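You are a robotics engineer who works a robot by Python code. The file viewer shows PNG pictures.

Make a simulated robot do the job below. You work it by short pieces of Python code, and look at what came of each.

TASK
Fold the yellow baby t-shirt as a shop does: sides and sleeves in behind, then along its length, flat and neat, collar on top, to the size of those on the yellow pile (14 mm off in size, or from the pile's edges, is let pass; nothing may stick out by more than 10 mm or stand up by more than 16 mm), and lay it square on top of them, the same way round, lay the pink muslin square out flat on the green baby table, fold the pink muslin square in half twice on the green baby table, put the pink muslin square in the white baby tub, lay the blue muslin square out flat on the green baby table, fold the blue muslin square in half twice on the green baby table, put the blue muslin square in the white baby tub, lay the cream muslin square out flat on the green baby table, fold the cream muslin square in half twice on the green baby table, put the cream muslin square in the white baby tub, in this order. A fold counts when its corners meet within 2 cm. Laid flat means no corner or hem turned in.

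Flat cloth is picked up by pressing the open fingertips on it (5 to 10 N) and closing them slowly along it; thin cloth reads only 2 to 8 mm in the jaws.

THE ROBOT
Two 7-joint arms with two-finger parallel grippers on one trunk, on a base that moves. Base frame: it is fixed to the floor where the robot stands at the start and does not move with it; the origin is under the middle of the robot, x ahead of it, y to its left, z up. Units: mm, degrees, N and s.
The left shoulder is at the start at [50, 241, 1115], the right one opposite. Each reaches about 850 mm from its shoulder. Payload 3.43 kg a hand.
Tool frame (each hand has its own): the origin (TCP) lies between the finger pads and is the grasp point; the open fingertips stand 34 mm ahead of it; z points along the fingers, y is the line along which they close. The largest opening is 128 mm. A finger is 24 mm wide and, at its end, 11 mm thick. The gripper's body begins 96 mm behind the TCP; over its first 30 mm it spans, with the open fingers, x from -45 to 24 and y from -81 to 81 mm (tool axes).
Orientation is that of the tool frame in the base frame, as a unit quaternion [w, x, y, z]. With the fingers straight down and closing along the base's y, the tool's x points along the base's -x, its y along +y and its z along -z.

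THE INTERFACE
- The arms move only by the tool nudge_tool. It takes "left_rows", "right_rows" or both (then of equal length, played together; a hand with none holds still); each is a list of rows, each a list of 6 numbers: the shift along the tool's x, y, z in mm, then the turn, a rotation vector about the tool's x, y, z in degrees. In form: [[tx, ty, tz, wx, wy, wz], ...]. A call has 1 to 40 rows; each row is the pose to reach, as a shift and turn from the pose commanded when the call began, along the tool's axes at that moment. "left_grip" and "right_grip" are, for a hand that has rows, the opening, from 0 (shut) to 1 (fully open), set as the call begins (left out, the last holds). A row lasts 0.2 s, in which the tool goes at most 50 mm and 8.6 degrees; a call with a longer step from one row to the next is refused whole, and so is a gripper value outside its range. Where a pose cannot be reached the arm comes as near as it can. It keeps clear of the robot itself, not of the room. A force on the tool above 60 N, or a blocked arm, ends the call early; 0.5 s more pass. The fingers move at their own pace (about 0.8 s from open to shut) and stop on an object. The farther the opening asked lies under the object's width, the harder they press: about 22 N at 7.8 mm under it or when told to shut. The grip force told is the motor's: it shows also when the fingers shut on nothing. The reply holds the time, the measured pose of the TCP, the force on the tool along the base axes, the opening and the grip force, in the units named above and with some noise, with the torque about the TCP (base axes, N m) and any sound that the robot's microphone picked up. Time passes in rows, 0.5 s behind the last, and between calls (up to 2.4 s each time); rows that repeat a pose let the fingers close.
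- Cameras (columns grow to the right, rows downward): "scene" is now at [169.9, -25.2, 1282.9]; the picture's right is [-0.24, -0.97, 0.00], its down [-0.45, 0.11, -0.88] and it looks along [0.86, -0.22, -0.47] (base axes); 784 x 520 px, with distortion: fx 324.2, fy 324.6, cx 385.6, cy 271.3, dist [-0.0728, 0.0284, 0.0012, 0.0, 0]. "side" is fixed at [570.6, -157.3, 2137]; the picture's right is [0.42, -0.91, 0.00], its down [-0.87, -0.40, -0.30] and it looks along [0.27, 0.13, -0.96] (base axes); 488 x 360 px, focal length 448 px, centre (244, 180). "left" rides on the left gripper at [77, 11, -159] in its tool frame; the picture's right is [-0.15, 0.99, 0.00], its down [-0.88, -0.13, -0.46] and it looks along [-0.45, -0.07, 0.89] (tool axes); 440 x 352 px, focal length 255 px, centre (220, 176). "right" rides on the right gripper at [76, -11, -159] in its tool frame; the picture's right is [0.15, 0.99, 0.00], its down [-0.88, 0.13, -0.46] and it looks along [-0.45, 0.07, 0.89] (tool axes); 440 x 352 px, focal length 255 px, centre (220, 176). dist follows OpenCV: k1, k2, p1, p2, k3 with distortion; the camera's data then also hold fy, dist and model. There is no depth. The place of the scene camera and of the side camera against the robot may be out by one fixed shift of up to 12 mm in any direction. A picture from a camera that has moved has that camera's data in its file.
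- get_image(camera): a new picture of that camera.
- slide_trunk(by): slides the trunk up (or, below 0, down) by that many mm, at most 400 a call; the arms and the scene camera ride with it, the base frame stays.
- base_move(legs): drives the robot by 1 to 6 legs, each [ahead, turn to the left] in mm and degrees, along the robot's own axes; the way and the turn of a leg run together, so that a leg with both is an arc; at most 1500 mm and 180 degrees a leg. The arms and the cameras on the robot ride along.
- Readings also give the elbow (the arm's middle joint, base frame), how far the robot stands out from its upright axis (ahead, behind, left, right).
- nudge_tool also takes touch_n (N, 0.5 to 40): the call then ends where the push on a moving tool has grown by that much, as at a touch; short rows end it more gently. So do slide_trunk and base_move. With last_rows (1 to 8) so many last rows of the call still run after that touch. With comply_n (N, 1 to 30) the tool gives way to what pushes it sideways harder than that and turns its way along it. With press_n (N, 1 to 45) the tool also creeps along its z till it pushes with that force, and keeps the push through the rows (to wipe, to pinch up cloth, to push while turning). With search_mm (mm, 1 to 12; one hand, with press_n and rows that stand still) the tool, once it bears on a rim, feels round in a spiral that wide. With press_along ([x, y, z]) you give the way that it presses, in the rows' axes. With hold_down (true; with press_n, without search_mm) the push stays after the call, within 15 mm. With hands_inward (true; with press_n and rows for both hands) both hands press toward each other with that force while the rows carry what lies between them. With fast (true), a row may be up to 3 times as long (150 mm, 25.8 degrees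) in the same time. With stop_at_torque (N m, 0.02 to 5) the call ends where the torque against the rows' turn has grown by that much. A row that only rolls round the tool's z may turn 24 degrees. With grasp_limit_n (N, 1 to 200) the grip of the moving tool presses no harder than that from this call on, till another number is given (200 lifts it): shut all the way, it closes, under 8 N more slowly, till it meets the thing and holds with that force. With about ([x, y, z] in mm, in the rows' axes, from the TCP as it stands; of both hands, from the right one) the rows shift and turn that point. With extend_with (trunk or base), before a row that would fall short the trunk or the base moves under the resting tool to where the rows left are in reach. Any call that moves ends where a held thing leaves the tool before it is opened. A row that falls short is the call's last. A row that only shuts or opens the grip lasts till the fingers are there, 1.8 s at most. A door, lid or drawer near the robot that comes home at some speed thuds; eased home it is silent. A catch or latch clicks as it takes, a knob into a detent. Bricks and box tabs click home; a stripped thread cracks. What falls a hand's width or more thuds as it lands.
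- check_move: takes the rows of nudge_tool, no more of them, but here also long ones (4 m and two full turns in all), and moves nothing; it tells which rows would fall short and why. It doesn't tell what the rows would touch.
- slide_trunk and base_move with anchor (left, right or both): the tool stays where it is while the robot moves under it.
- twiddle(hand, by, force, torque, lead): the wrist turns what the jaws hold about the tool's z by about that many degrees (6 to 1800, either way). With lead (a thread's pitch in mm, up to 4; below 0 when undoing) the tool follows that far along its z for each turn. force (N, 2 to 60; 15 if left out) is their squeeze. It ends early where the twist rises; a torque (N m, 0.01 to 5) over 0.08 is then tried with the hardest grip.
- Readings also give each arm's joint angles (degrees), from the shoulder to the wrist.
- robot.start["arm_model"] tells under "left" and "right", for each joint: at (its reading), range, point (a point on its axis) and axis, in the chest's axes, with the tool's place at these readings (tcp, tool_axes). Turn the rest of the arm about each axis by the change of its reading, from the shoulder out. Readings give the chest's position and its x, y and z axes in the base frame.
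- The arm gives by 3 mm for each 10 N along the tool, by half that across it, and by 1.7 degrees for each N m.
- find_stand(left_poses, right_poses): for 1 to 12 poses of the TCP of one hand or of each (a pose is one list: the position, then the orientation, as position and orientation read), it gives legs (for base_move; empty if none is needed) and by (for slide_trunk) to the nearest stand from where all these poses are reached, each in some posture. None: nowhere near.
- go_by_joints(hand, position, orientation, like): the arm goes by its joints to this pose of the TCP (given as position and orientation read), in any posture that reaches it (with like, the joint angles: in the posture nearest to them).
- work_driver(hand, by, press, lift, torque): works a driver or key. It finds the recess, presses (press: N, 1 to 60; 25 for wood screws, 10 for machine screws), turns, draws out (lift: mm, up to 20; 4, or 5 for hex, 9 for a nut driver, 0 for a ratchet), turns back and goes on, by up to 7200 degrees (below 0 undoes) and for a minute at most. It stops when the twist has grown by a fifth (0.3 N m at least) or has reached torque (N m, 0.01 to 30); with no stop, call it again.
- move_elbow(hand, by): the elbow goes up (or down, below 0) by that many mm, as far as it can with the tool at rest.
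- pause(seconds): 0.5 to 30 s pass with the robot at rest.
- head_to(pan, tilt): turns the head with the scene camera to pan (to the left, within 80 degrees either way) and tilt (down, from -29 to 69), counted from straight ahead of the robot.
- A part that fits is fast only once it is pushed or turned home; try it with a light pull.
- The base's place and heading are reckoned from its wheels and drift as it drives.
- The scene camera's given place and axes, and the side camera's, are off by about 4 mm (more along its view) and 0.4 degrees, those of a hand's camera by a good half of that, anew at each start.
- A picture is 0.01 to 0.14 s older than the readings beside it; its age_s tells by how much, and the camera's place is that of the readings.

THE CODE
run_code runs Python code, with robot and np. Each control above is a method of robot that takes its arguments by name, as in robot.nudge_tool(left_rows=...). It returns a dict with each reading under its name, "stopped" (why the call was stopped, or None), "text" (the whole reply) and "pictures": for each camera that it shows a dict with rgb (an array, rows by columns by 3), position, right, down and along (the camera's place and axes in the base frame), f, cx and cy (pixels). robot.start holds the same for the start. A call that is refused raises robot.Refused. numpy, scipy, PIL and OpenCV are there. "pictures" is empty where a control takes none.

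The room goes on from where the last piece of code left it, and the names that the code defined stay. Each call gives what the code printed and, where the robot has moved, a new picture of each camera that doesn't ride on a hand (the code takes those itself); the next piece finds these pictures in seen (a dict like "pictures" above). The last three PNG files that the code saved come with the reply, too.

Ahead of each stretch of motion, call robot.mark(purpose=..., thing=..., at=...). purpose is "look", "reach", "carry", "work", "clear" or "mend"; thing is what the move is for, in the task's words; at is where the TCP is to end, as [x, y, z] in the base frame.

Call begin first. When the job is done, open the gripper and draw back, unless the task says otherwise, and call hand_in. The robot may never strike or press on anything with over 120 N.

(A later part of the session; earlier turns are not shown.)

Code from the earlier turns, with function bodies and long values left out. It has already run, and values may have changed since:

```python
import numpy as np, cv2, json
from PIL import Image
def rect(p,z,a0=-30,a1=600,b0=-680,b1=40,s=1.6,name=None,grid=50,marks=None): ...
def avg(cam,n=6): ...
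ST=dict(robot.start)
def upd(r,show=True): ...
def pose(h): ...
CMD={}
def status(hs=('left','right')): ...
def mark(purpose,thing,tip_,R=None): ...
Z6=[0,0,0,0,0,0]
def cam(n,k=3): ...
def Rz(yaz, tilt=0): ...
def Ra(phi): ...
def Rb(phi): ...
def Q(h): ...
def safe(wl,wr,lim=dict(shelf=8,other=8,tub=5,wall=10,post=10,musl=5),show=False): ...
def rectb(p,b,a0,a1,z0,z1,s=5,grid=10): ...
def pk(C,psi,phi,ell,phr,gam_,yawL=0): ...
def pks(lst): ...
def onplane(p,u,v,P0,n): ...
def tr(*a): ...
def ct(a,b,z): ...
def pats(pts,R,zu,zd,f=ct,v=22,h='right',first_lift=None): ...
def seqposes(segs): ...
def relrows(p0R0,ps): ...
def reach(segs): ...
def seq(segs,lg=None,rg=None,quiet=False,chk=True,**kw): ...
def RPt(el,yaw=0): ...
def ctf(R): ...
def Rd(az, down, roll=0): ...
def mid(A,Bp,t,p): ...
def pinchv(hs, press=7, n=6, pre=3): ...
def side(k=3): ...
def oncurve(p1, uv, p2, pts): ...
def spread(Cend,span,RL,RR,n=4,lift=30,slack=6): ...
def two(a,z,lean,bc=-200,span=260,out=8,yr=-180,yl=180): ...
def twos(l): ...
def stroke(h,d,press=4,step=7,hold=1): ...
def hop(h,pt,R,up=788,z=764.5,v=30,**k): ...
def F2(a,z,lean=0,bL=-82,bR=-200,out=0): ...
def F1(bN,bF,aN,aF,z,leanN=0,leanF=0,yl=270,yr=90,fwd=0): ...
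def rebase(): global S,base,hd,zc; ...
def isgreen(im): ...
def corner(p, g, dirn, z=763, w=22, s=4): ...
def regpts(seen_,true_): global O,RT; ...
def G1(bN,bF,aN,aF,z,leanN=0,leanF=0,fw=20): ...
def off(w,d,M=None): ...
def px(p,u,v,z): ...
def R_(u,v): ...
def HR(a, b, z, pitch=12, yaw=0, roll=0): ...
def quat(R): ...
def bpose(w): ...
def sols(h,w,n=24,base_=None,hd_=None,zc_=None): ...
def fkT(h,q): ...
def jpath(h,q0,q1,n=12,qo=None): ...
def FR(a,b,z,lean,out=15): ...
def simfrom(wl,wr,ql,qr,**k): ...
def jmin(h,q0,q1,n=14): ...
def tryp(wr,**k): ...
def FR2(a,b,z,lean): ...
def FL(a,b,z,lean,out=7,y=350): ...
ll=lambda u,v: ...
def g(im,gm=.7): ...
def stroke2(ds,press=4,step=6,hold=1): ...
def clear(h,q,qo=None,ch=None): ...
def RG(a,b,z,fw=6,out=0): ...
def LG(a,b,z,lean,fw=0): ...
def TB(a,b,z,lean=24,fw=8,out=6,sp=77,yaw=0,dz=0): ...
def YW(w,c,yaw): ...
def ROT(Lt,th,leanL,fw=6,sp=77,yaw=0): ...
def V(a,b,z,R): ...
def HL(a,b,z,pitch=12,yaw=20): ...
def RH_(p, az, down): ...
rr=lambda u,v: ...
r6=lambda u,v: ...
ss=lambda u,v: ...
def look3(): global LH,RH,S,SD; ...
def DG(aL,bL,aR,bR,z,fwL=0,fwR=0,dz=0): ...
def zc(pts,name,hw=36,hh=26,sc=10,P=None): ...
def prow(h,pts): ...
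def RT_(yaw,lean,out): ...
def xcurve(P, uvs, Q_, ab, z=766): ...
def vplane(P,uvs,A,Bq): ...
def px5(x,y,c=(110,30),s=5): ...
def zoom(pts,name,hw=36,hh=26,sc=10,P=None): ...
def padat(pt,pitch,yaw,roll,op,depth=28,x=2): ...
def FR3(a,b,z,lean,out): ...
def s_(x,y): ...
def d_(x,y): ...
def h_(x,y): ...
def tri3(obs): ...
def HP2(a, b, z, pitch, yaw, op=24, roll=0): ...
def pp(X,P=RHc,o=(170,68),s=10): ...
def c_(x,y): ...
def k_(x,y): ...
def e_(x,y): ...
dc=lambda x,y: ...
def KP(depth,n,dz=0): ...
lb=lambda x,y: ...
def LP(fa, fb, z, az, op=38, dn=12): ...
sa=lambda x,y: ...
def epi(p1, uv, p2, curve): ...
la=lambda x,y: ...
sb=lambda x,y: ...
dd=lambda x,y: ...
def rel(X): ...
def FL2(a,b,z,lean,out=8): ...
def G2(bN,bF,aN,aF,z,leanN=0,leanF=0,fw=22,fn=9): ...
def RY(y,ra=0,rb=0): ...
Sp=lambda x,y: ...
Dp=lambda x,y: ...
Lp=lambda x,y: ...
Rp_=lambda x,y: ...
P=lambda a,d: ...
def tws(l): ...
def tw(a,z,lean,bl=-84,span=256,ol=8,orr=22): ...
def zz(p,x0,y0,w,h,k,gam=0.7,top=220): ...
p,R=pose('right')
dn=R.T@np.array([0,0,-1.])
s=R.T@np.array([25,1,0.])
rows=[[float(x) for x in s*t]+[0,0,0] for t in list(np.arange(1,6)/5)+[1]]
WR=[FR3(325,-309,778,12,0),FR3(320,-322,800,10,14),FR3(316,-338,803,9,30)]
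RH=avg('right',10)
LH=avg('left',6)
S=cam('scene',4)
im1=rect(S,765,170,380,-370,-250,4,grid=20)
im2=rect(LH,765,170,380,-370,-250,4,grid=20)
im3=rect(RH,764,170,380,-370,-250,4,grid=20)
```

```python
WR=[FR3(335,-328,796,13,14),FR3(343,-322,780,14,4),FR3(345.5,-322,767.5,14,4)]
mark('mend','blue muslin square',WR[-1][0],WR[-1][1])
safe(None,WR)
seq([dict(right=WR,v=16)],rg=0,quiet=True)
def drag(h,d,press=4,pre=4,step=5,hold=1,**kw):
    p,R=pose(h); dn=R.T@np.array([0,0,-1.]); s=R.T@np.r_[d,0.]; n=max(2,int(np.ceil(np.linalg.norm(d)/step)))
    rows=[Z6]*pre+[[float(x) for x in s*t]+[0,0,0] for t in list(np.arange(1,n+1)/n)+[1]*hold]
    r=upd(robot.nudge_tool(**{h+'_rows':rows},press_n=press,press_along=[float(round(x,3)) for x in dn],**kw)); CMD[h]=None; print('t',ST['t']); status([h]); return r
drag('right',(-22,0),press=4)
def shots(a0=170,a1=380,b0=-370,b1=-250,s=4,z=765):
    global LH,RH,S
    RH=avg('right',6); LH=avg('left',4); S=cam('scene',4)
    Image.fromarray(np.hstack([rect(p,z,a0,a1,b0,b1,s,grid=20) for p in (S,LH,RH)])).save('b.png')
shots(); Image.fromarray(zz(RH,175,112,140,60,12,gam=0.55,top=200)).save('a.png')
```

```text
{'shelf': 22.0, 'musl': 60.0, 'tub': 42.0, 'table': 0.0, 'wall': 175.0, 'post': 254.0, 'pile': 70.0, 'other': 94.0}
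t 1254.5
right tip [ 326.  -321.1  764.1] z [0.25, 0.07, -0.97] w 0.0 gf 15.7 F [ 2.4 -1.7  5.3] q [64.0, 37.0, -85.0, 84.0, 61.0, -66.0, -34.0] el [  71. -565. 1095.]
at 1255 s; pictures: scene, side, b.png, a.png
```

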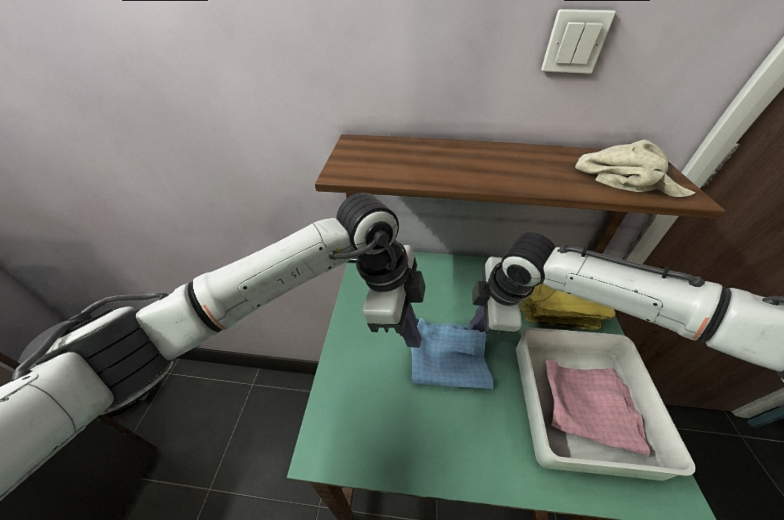

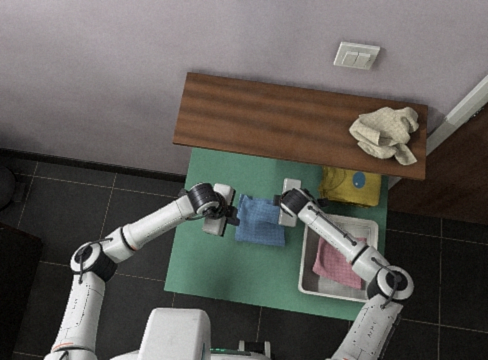

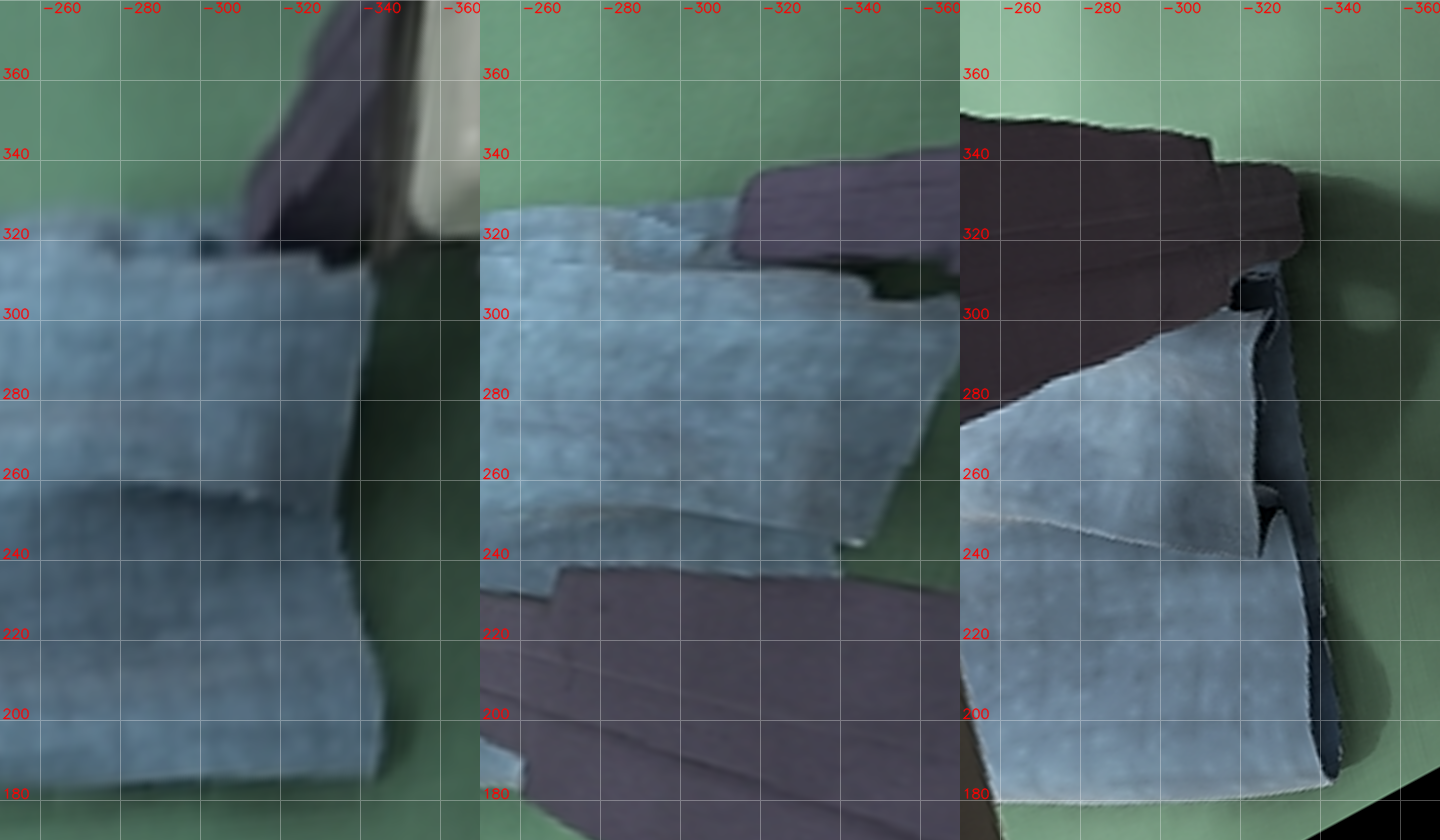

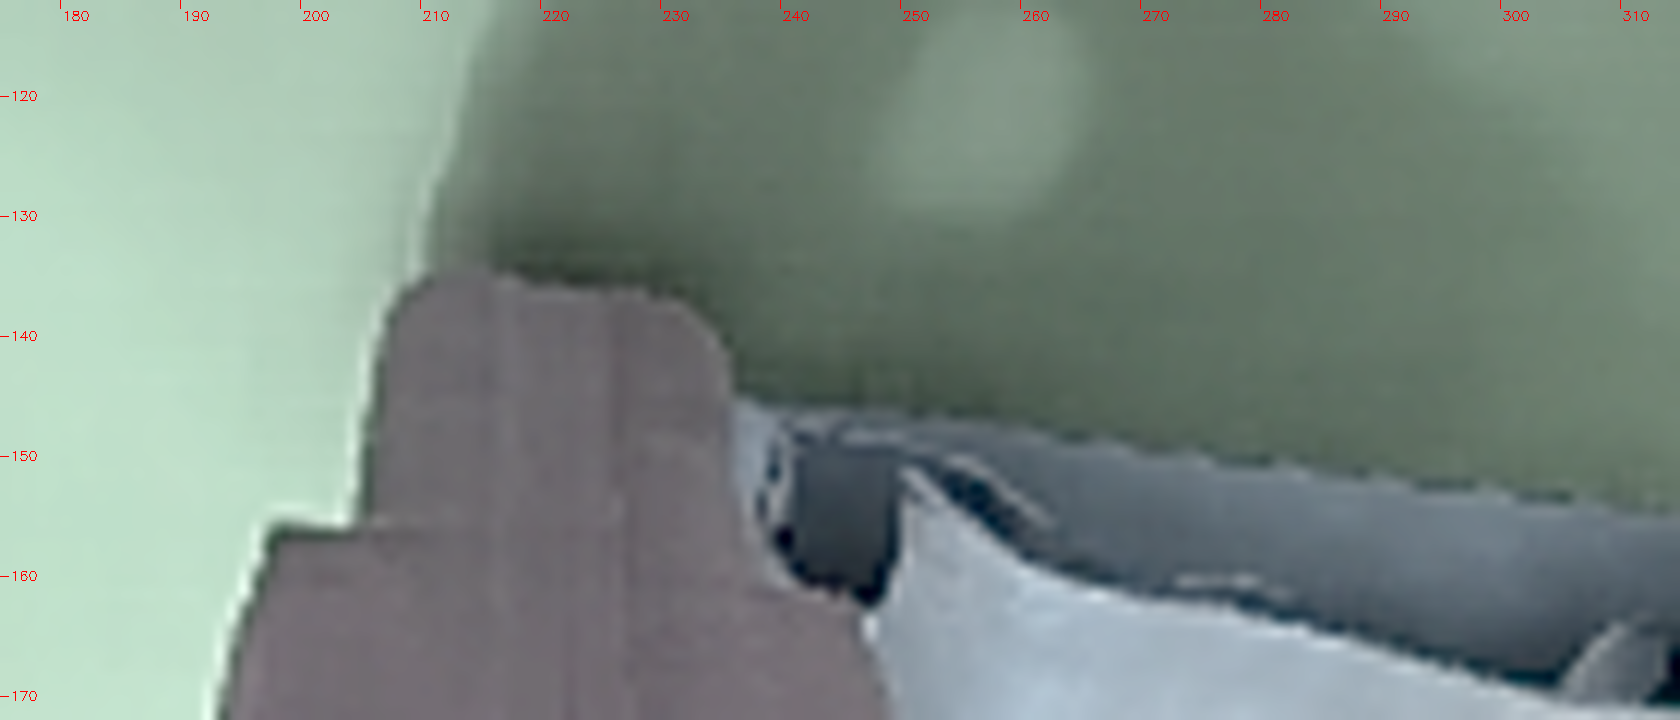

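```python
drag('right',(6,28),press=4,pre=0)
seq([dict(right=[FR3(333,-294,780,14,4),FR3(331,-300,800,13,4)],v=12)],quiet=True)
shots(); Image.fromarray(zz(RH,190,90,140,70,12,gam=0.55,top=200)).save('a.png')
```

```text
t 1256.1
right tip [ 329.6 -296.2  764.2] z [0.24, 0.07, -0.97] w 0.0 gf 16.0 F [-1.8 -4.3  5.2] q [65.0, 32.0, -84.0, 80.0, 60.0, -68.0, -32.0] el [  81. -543. 1092.]
at 1258 s; pictures: scene, side, b.png, a.png
```

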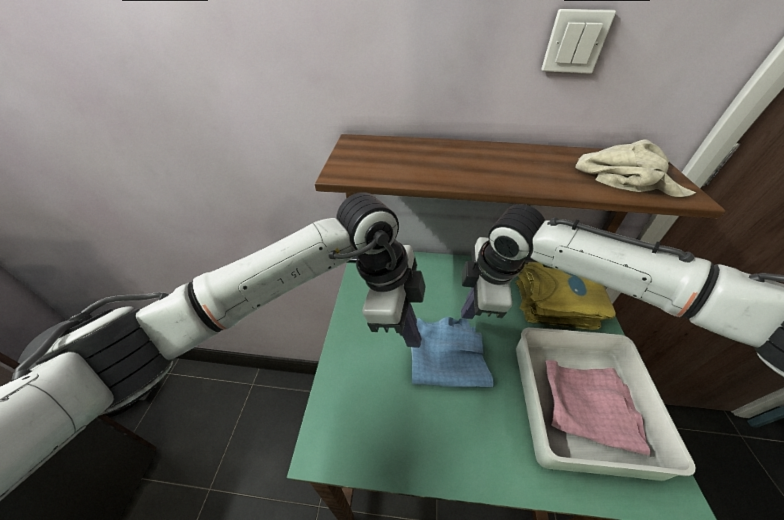

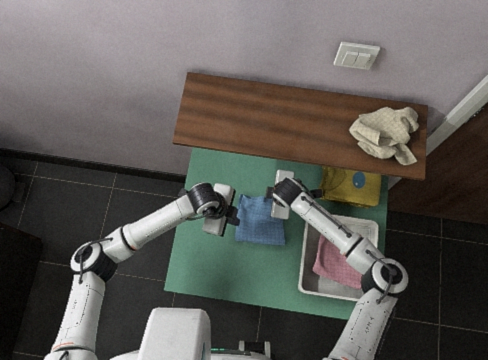

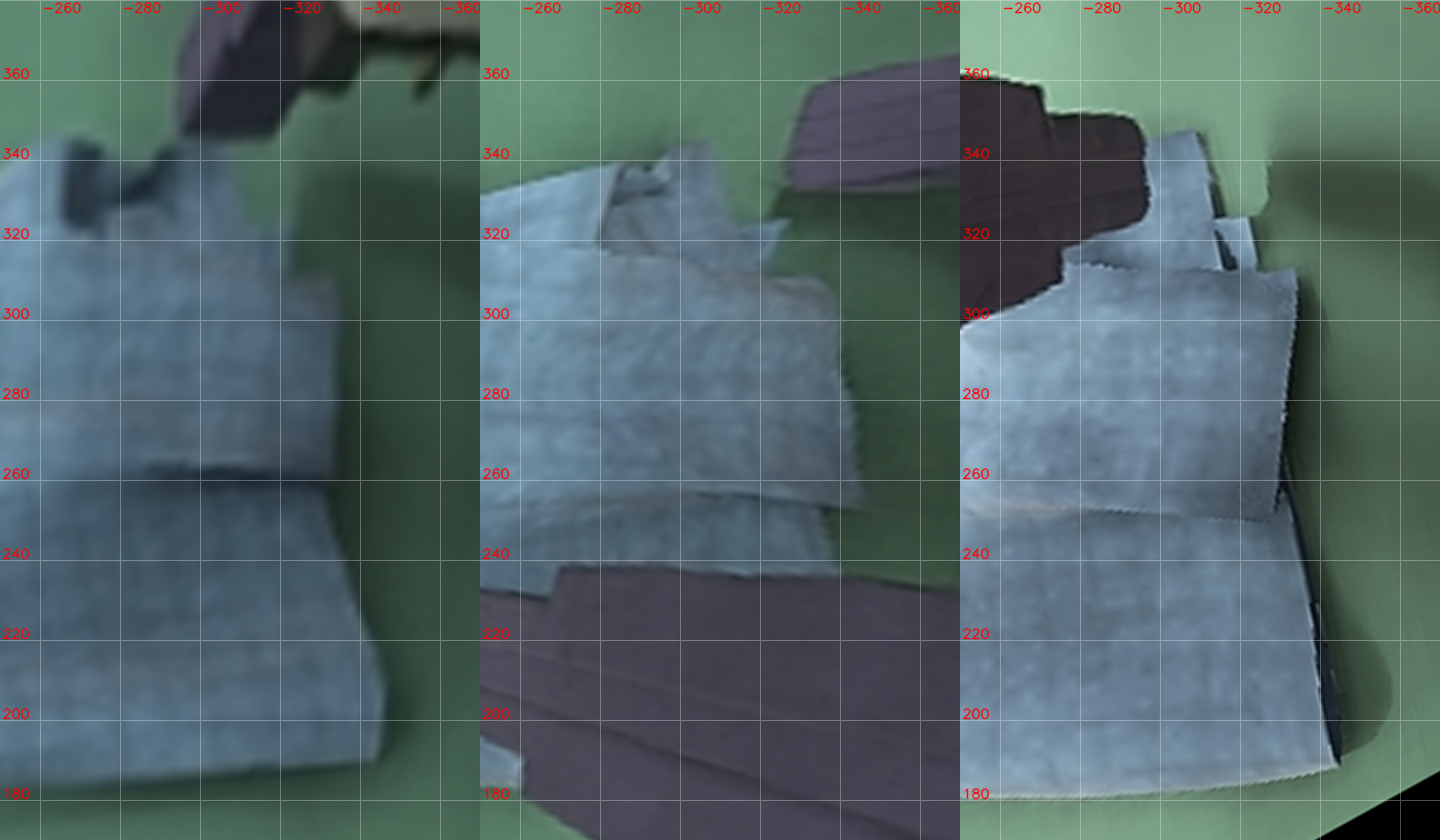

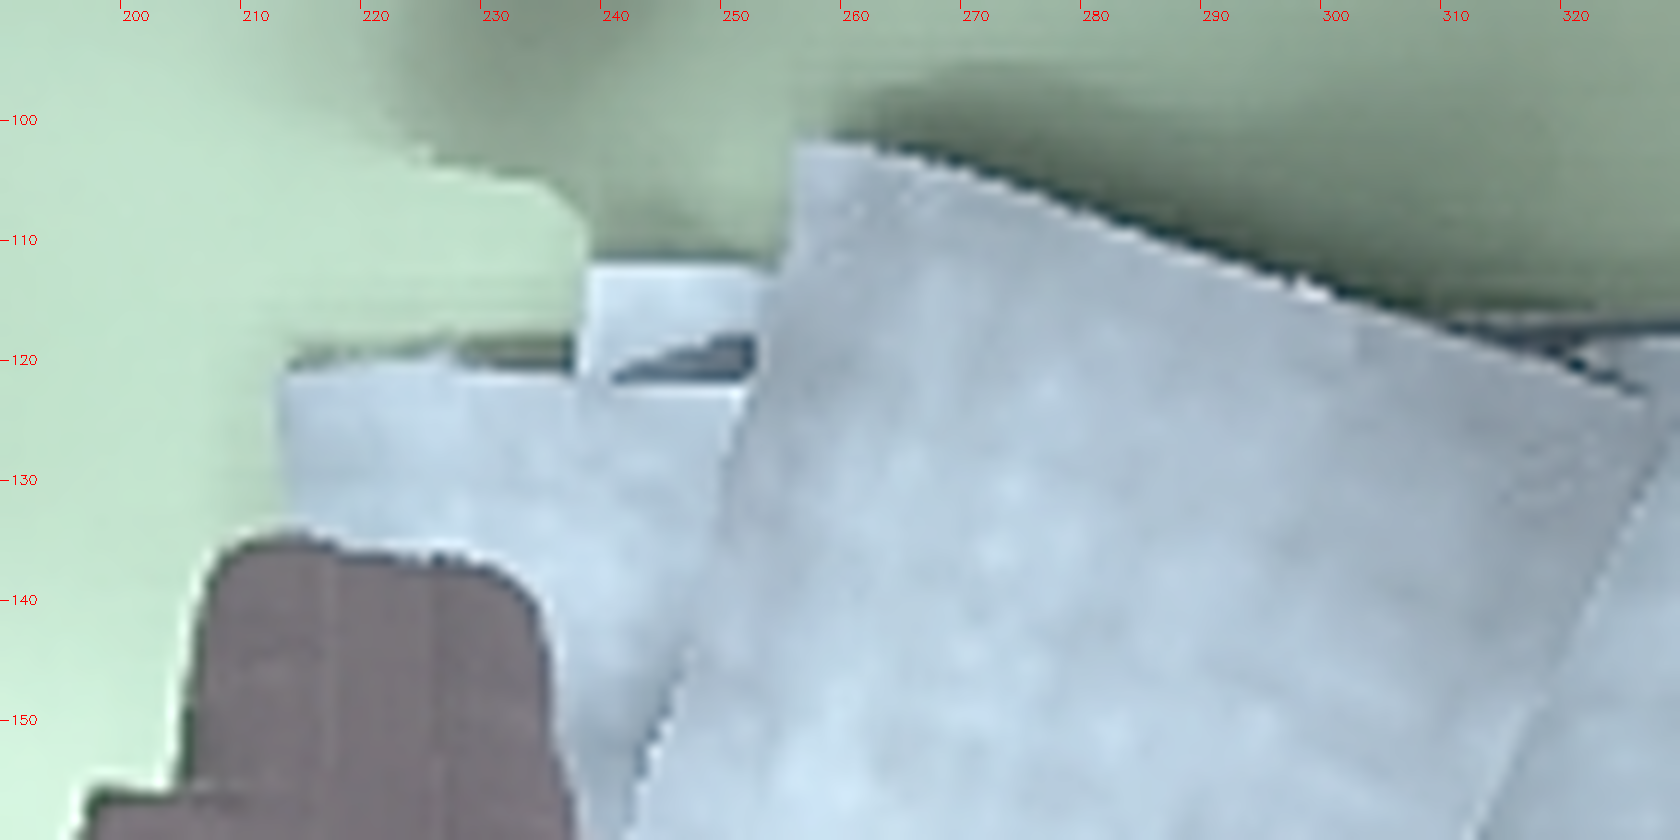

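```python
WR=[FR3(329,-322,792,11,-3),FR3(326.5,-326,767.5,11,-5)]
safe(None,WR)
seq([dict(right=WR,v=14)],quiet=True)
drag('right',(19,-1),press=4)
seq([dict(right=[FR3(344,-326,780,13,-3),FR3(346,-303,800,15,2)],v=14)],quiet=True)
shots(); Image.fromarray(zz(RH,190,90,140,70,12,gam=0.55,top=200)).save('a.png')
```

```text
{'shelf': 21.0, 'musl': 58.0, 'tub': 57.0, 'table': 1.0, 'wall': 185.0, 'post': 254.0, 'pile': 90.0, 'other': 62.0}
t 1261.3
right tip [ 344.9 -326.8  763.6] z [0.19, -0.08, -0.98] w 0.0 gf 15.6 F [-3.   0.4  2.4] q [67.0, 28.0, -85.0, 71.0, 61.0, -75.0, -37.0] el [  94. -519. 1097.]
at 1263 s; pictures: scene, side, b.png, a.png
```

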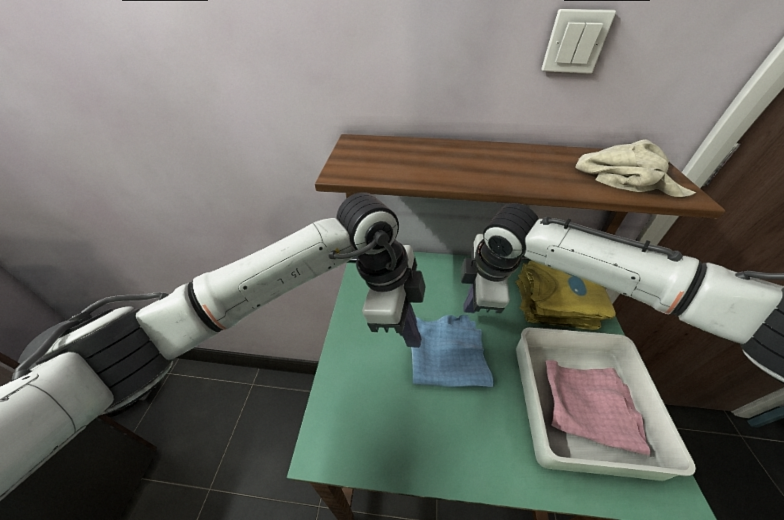

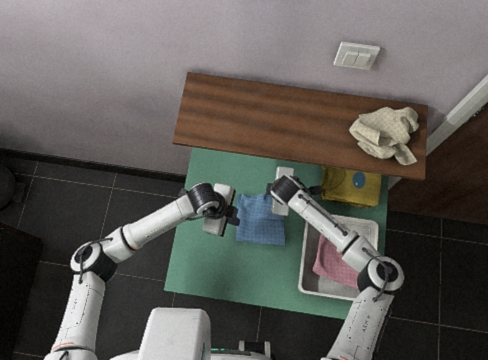

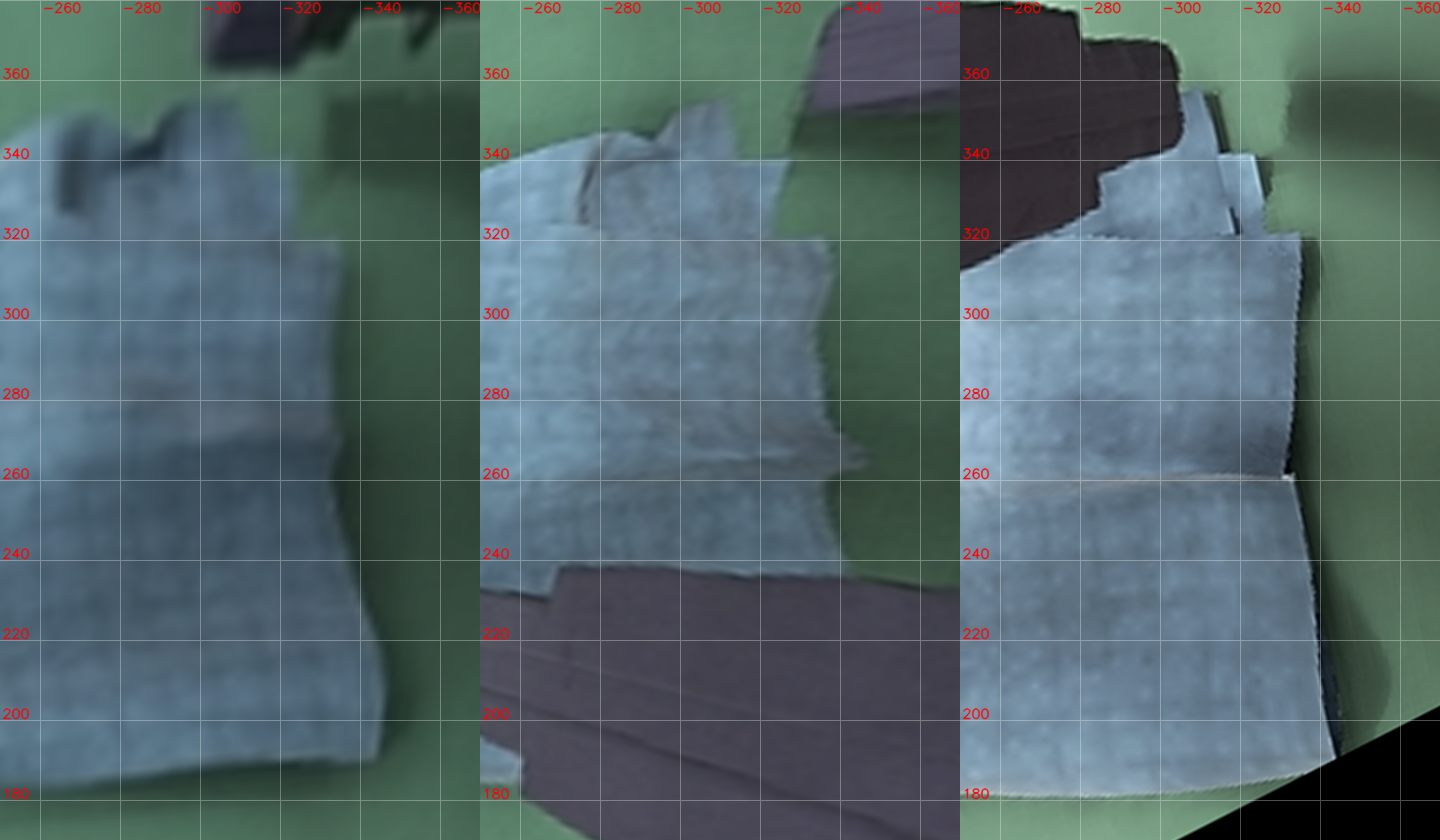

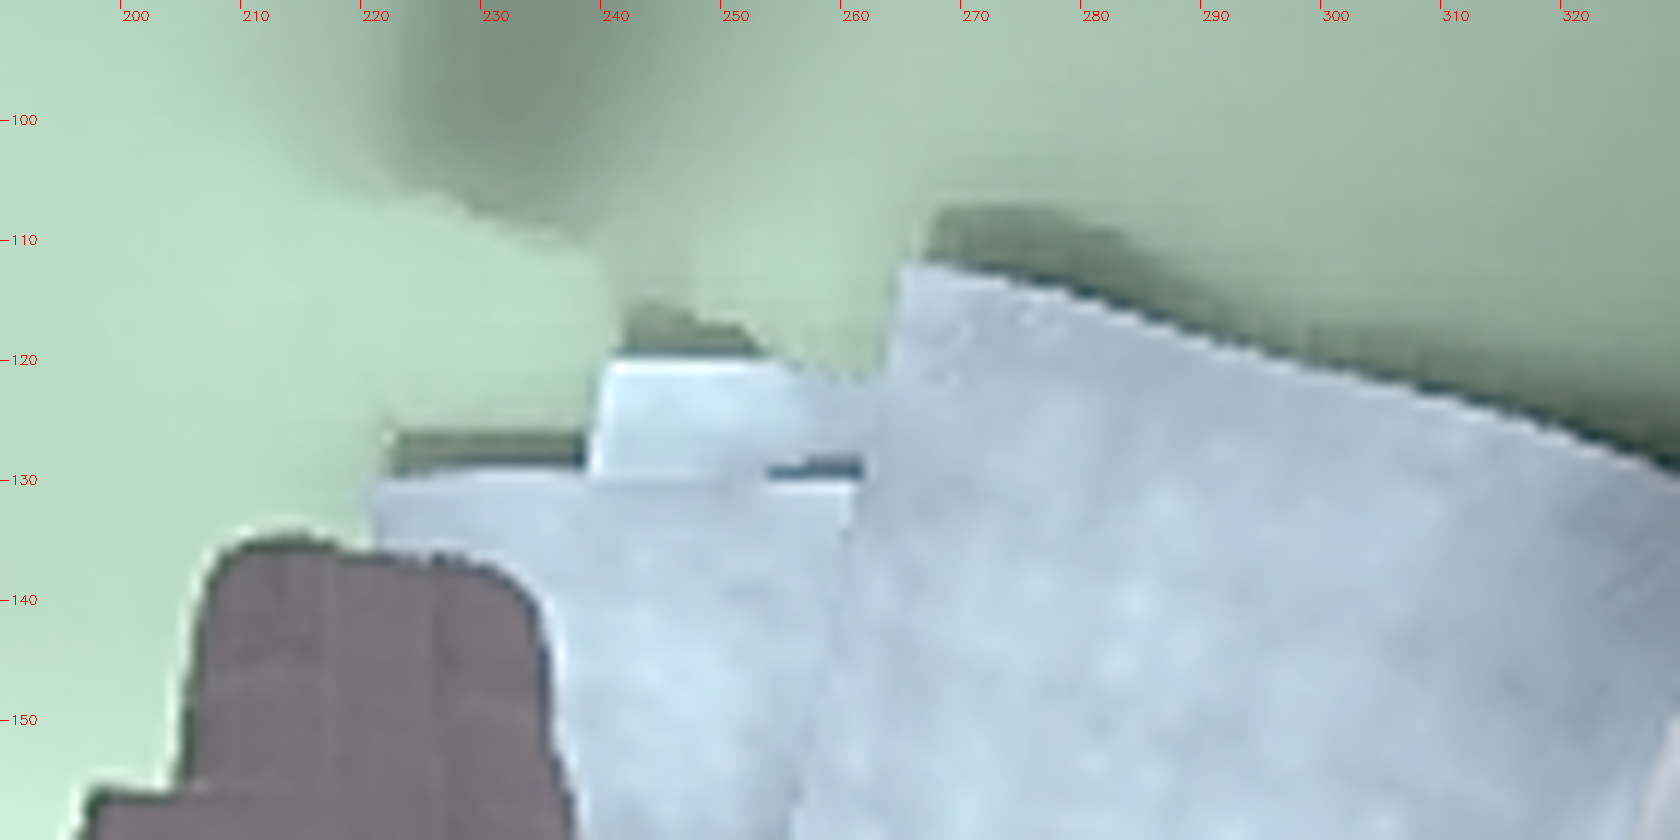

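```python
WR=[FR3(340,-318,803,14,16),FR3(336,-330,800,13,38)]
mark('look','blue muslin square',WR[-1][0],WR[-1][1])
safe(None,WR)
seq([dict(right=WR,v=16)],rg=110)
RH=avg('right',10); LH=avg('left',6)
Image.fromarray(zz(RH,180,100,170,90,10,gam=0.55,top=200)).save('a.png')
shots()
```

```text
{'shelf': 18.0, 'musl': 58.0, 'tub': 47.0, 'table': 26.0, 'wall': 173.0, 'post': 254.0, 'pile': 54.0, 'other': 70.0}
t 1264.7 rows 8
right tip [ 335.8 -329.8  800.5] z [0.18, 0.62, -0.76] w 109.8 gf 0.0 F [-1.2 -2.7 -1.1] q [51.0, 48.0, -64.0, 73.0, 102.0, -54.0, -82.0] el [  19. -618. 1072.]
at 1265 s; pictures: scene, side, a.png, b.png
```

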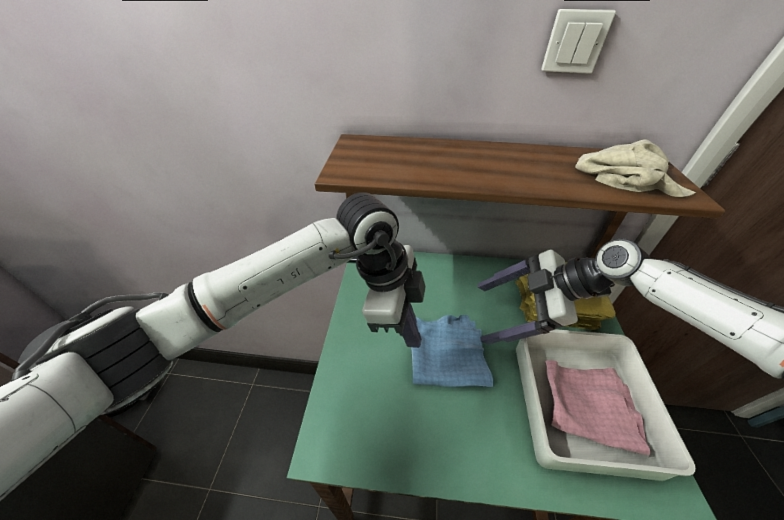

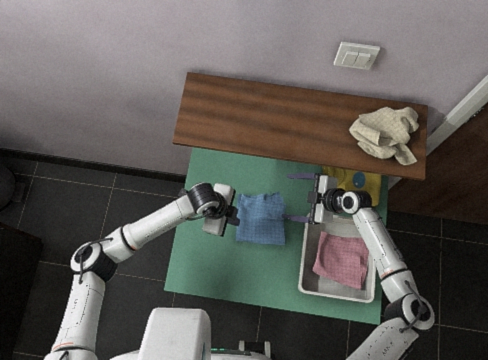

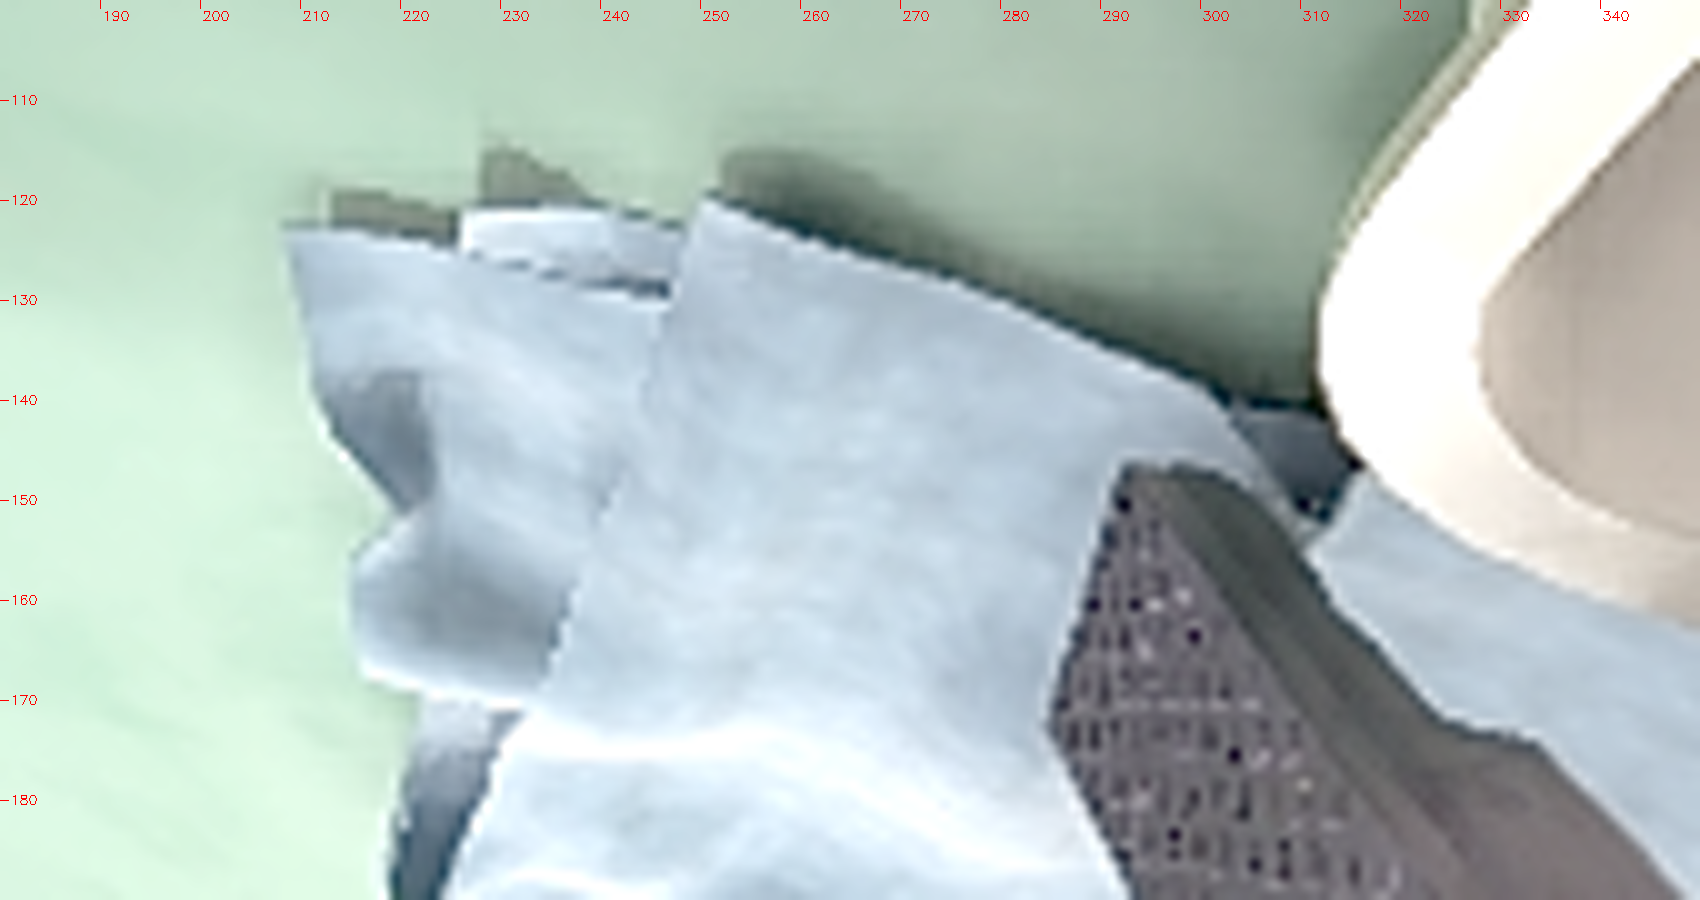

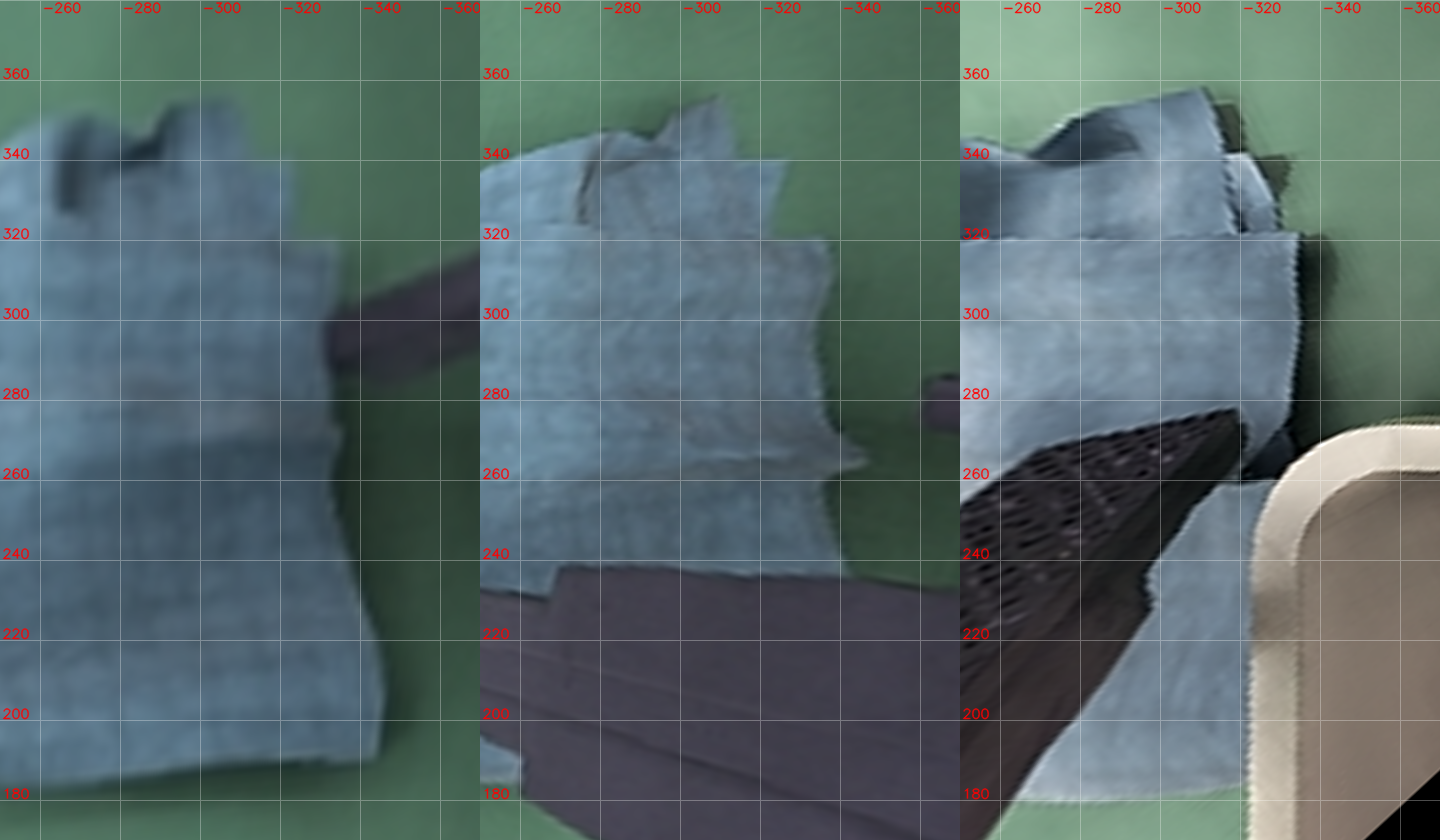

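```python
LH=avg('left',8); S=cam('scene',8); SD=side(6)
Image.fromarray(np.hstack([rect(p,766,160,380,-360,-160,3,grid=20) for p in (S,LH,SD)])).save('b.png')
Image.fromarray(zz(LH,165,60,180,150,8,gam=1.0,top=220)).save('a.png')
```

```text
at 1265 s; pictures: b.png, a.png
```

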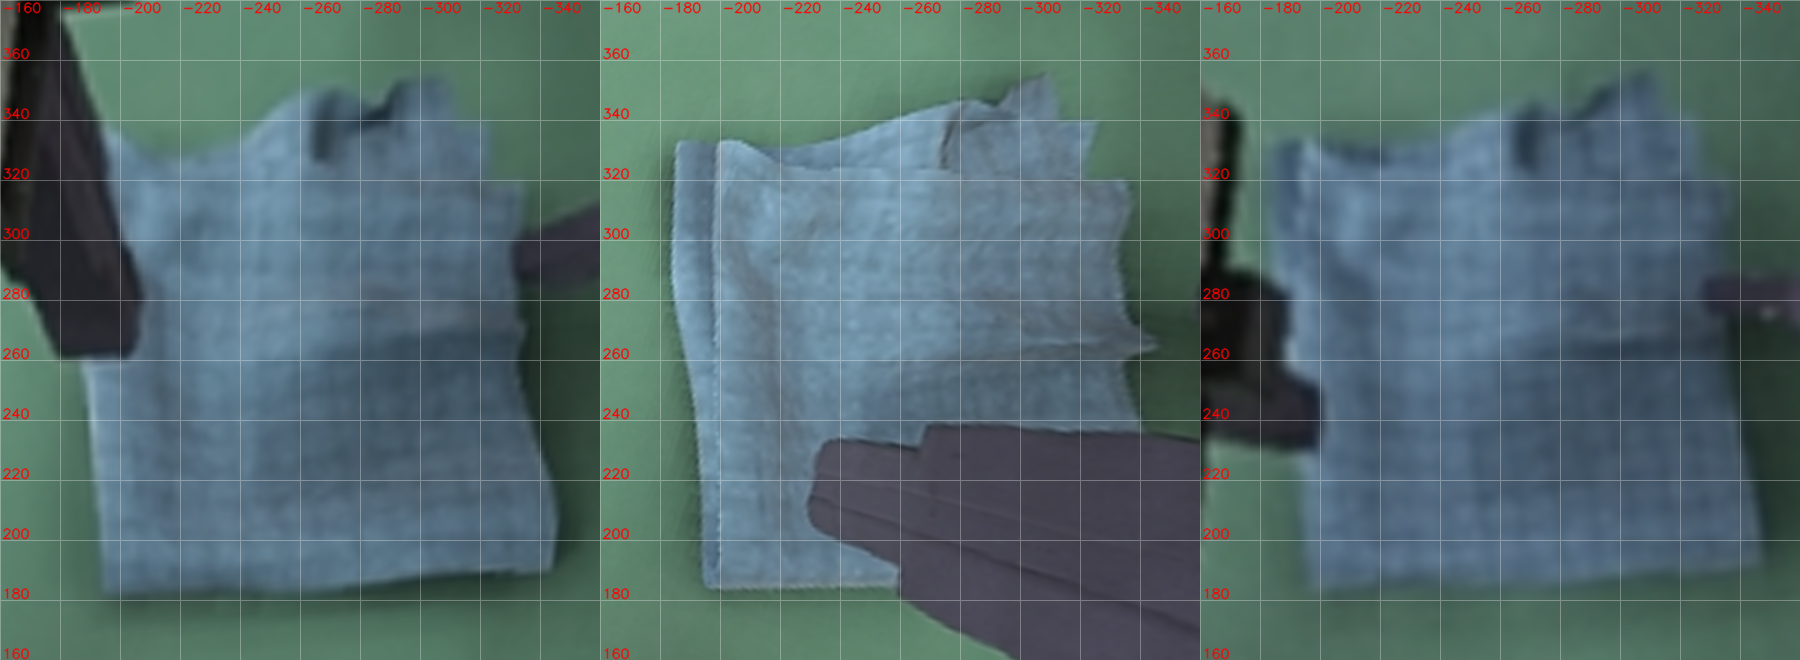

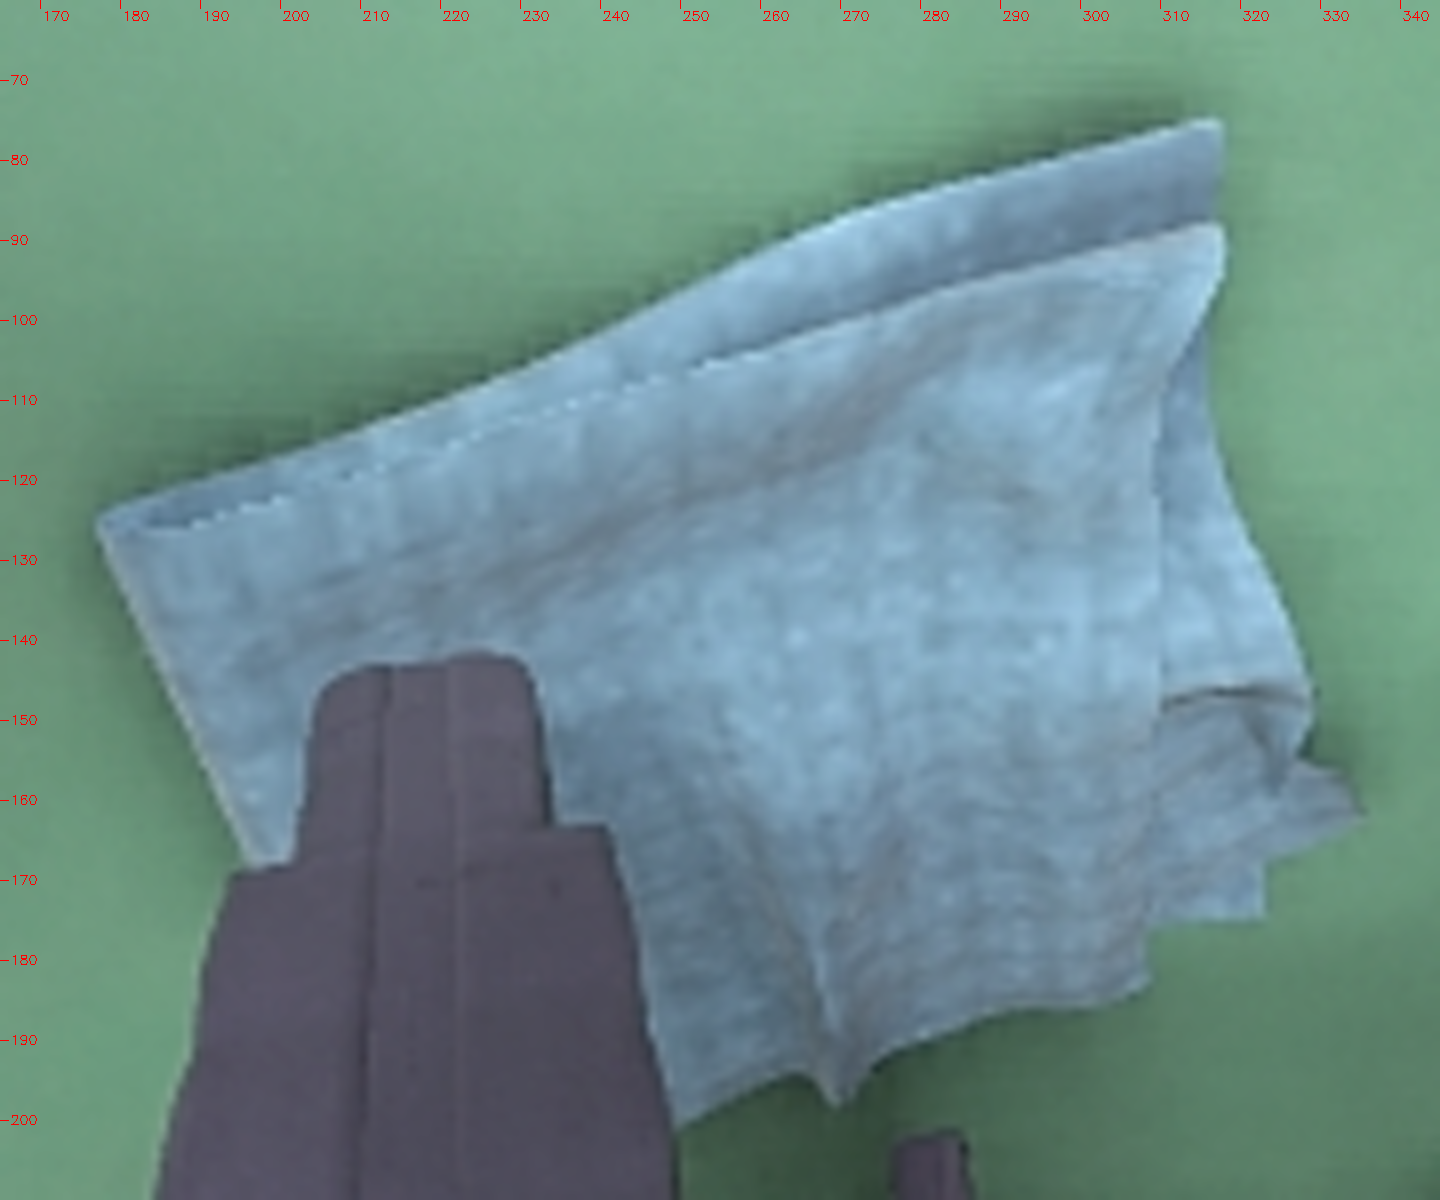

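```python
def GF(a,b,z,lean,roll=-1.5,y=270): return (np.array([a,b,z],float),Rb(lean)@Ra(roll)@Rz(y,0))
def GN(a,b,z,lean,roll=-1.5,y=-270): return (np.array([a,b,z],float),Rb(lean)@Ra(roll)@Rz(y,0))
print(GF(0,0,0,8)[1].round(2),GN(0,0,0,15)[1].round(2))
WL=[GF(262,-185,835,5,-8,315),GF(300,-198,805,8),GF(306,-199,782,8),GF(306,-199,766,8)]
WR=[GN(262,-345,830,13,15,-215),GN(205,-275,820,15,2,-262),GN(204,-206,790,16),GN(204,-206,768,16)]
WL2=[GF(300,-235,800,8),GF(262,-275,850,7),GF(225,-300,900,5),GF(225,-270,880,5),GF(225,-220,835,5),GF(225,-150,772,5)]
WR2=[GN(198,-242,801,16),GN(160,-280,850,15),GN(123,-302,900,13),GN(123,-270,880,13),GN(123,-220,835,13),GN(123,-150,773,13)]
try: safe(WL+WL2,WR+WR2,show=True)
except Exception as e: print(e)
print(reach([dict(left=WL,right=WR,v=24),dict(left=WL2,right=WR2,v=24)]))
```

```text
[[ 1.  -0.   0.1]
 [-0.  -1.  -0. ]
 [ 0.1  0.  -1. ]] [[-1.   0.   0.3]
 [-0.   1.  -0. ]
 [-0.3 -0.  -1. ]]
0 0.0 e 0.0 0.0 [  70   12  -81   80 -104   76  142] [ 44  45 -52  73  95 -59 -81] [26, 67, 46, 27, 174, 254, 53, 143]
0 1.0 e 0.0 0.0 [ 80   5 -95  70 -97  71 104] [ 59  55 -74 105  70 -66  -2] [16, 108, 26, 63, 217, 202, 90, 103]
1 1.0 e 0.0 0.0 [  77   -7  -96   50 -103   72   54] [ 70  39 -92 114  55 -80  76] [1, 45, 96, 41, 179, 196, 180, 37]
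2 1.0 e 0.0 0.0 [  74  -10  -95   44 -105   71   51] [ 71  23 -97 103  53 -82  92] [24, 58, 148, 18, 173, 192, 187, 7]
3 1.0 e 0.0 0.0 [  72  -11  -95   41 -106   69   50] [ 66  22 -96 100  49 -81  90] [33, 72, 137, 2, 173, 192, 181, 7]
4 1.0 e 0.0 0.0 [  75  -16  -95   40 -104   72   52] [ 72  30 -97 109  53 -82  91] [6, 33, 128, 35, 179, 220, 168, 9]
5 1.0 e 0.0 0.0 [  81  -17  -96   49 -100   77   62] [  81   38 -101  124   60  -83   96] [10, 50, 94, 84, 214, 273, 149, 21]
6 1.0 e 0.0 0.0 [ 88 -18 -96  55 -92  81  68] [  93   43 -103  134   71  -84   99] [44, 74, 100, 135, 244, 315, 163, 27]
7 1.0 e 0.0 0.0 [ 87 -12 -97  63 -94  79  69] [  90   35 -104  130   69  -84  103] [39, 74, 114, 115, 244, 292, 178, 28]
8 1.0 e 0.0 0.0 [ 82  -3 -99  71 -99  76  70] [  82   25 -104  121   62  -84  106] [43, 79, 152, 70, 244, 261, 214, 28]
9 1.0 e 0.0 0.0 [  75    8 -100   76 -106   72   66] [  69   12 -102  104   54  -85  105] [58, 129, 191, 8, 244, 231, 248, 26]
{'shelf': 0.0, 'musl': 30.0, 'tub': 26.0, 'table': 2.0, 'wall': 173.0, 'post': 192.0, 'pile': 53.0, 'other': 7.0}
0 0.0 e 0.0 0.0 [  70   12  -81   80 -104   76  142] [ 44  45 -52  73  95 -59 -81] [26, 67, 46, 27, 174, 254, 53, 143]
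0 1.0 e 0.0 0.0 [ 80   5 -95  70 -97  71 104] [ 59  55 -74 105  70 -66  -2] [16, 108, 26, 63, 217, 202, 90, 103]
1 1.0 e 0.0 0.0 [  77   -7  -96   50 -103   72   54] [ 70  39 -92 114  55 -80  76] [1, 45, 96, 41, 179, 196, 180, 37]
2 1.0 e 0.0 0.0 [  74  -10  -95   44 -105   71   51] [ 71  23 -97 103  53 -82  92] [24, 58, 148, 18, 173, 192, 187, 7]
3 1.0 e 0.0 0.0 [  72  -11  -95   41 -106   69   50] [ 66  22 -96 100  49 -81  90] [33, 72, 137, 2, 173, 192, 181, 7]
4 1.0 e 0.0 0.0 [  75  -16  -95   40 -104   72   52] [ 72  30 -97 109  53 -82  91] [6, 33, 128, 35, 179, 220, 168, 9]
5 1.0 e 0.0 0.0 [  81  -17  -96   49 -100   77   62] [  81   38 -101  124   60  -83   96] [10, 50, 94, 84, 214, 273, 149, 21]
6 1.0 e 0.0 0.0 [ 88 -18 -96  55 -92  81  68] [  93   43 -103  134   71  -84   99] [44, 74, 100, 135, 244, 315, 163, 27]
7 1.0 e 0.0 0.0 [ 87 -12 -97  63 -94  79  69] [  90   35 -104  130   69  -84  103] [39, 74, 114, 115, 244, 292, 178, 28]
8 1.0 e 0.0 0.0 [ 82  -3 -99  71 -99  76  70] [  82   25 -104  121   62  -84  106] [43, 79, 152, 70, 244, 261, 214, 28]
9 1.0 e 0.0 0.0 [  75    8 -100   76 -106   72   66] [  69   12 -102  104   54  -85  105] [58, 129, 191, 8, 244, 231, 248, 26]
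{'shelf': 0.0, 'musl': 30.0, 'tub': 26.0, 'table': 2.0, 'wall': 173.0, 'post': 192.0, 'pile': 53.0, 'other': 7.0}
clearance ['shelf', 'other']
(39, "left hand would fall short: row 29 (row 29: the arm would meet the robot's body; short by 22.0 mm and 1.0 degrees; another posture of the arm reaches the last pose; with extend_with the robot looks for a place from which the rows are in reach)")
at 1265 s; pictures: scene, side
```

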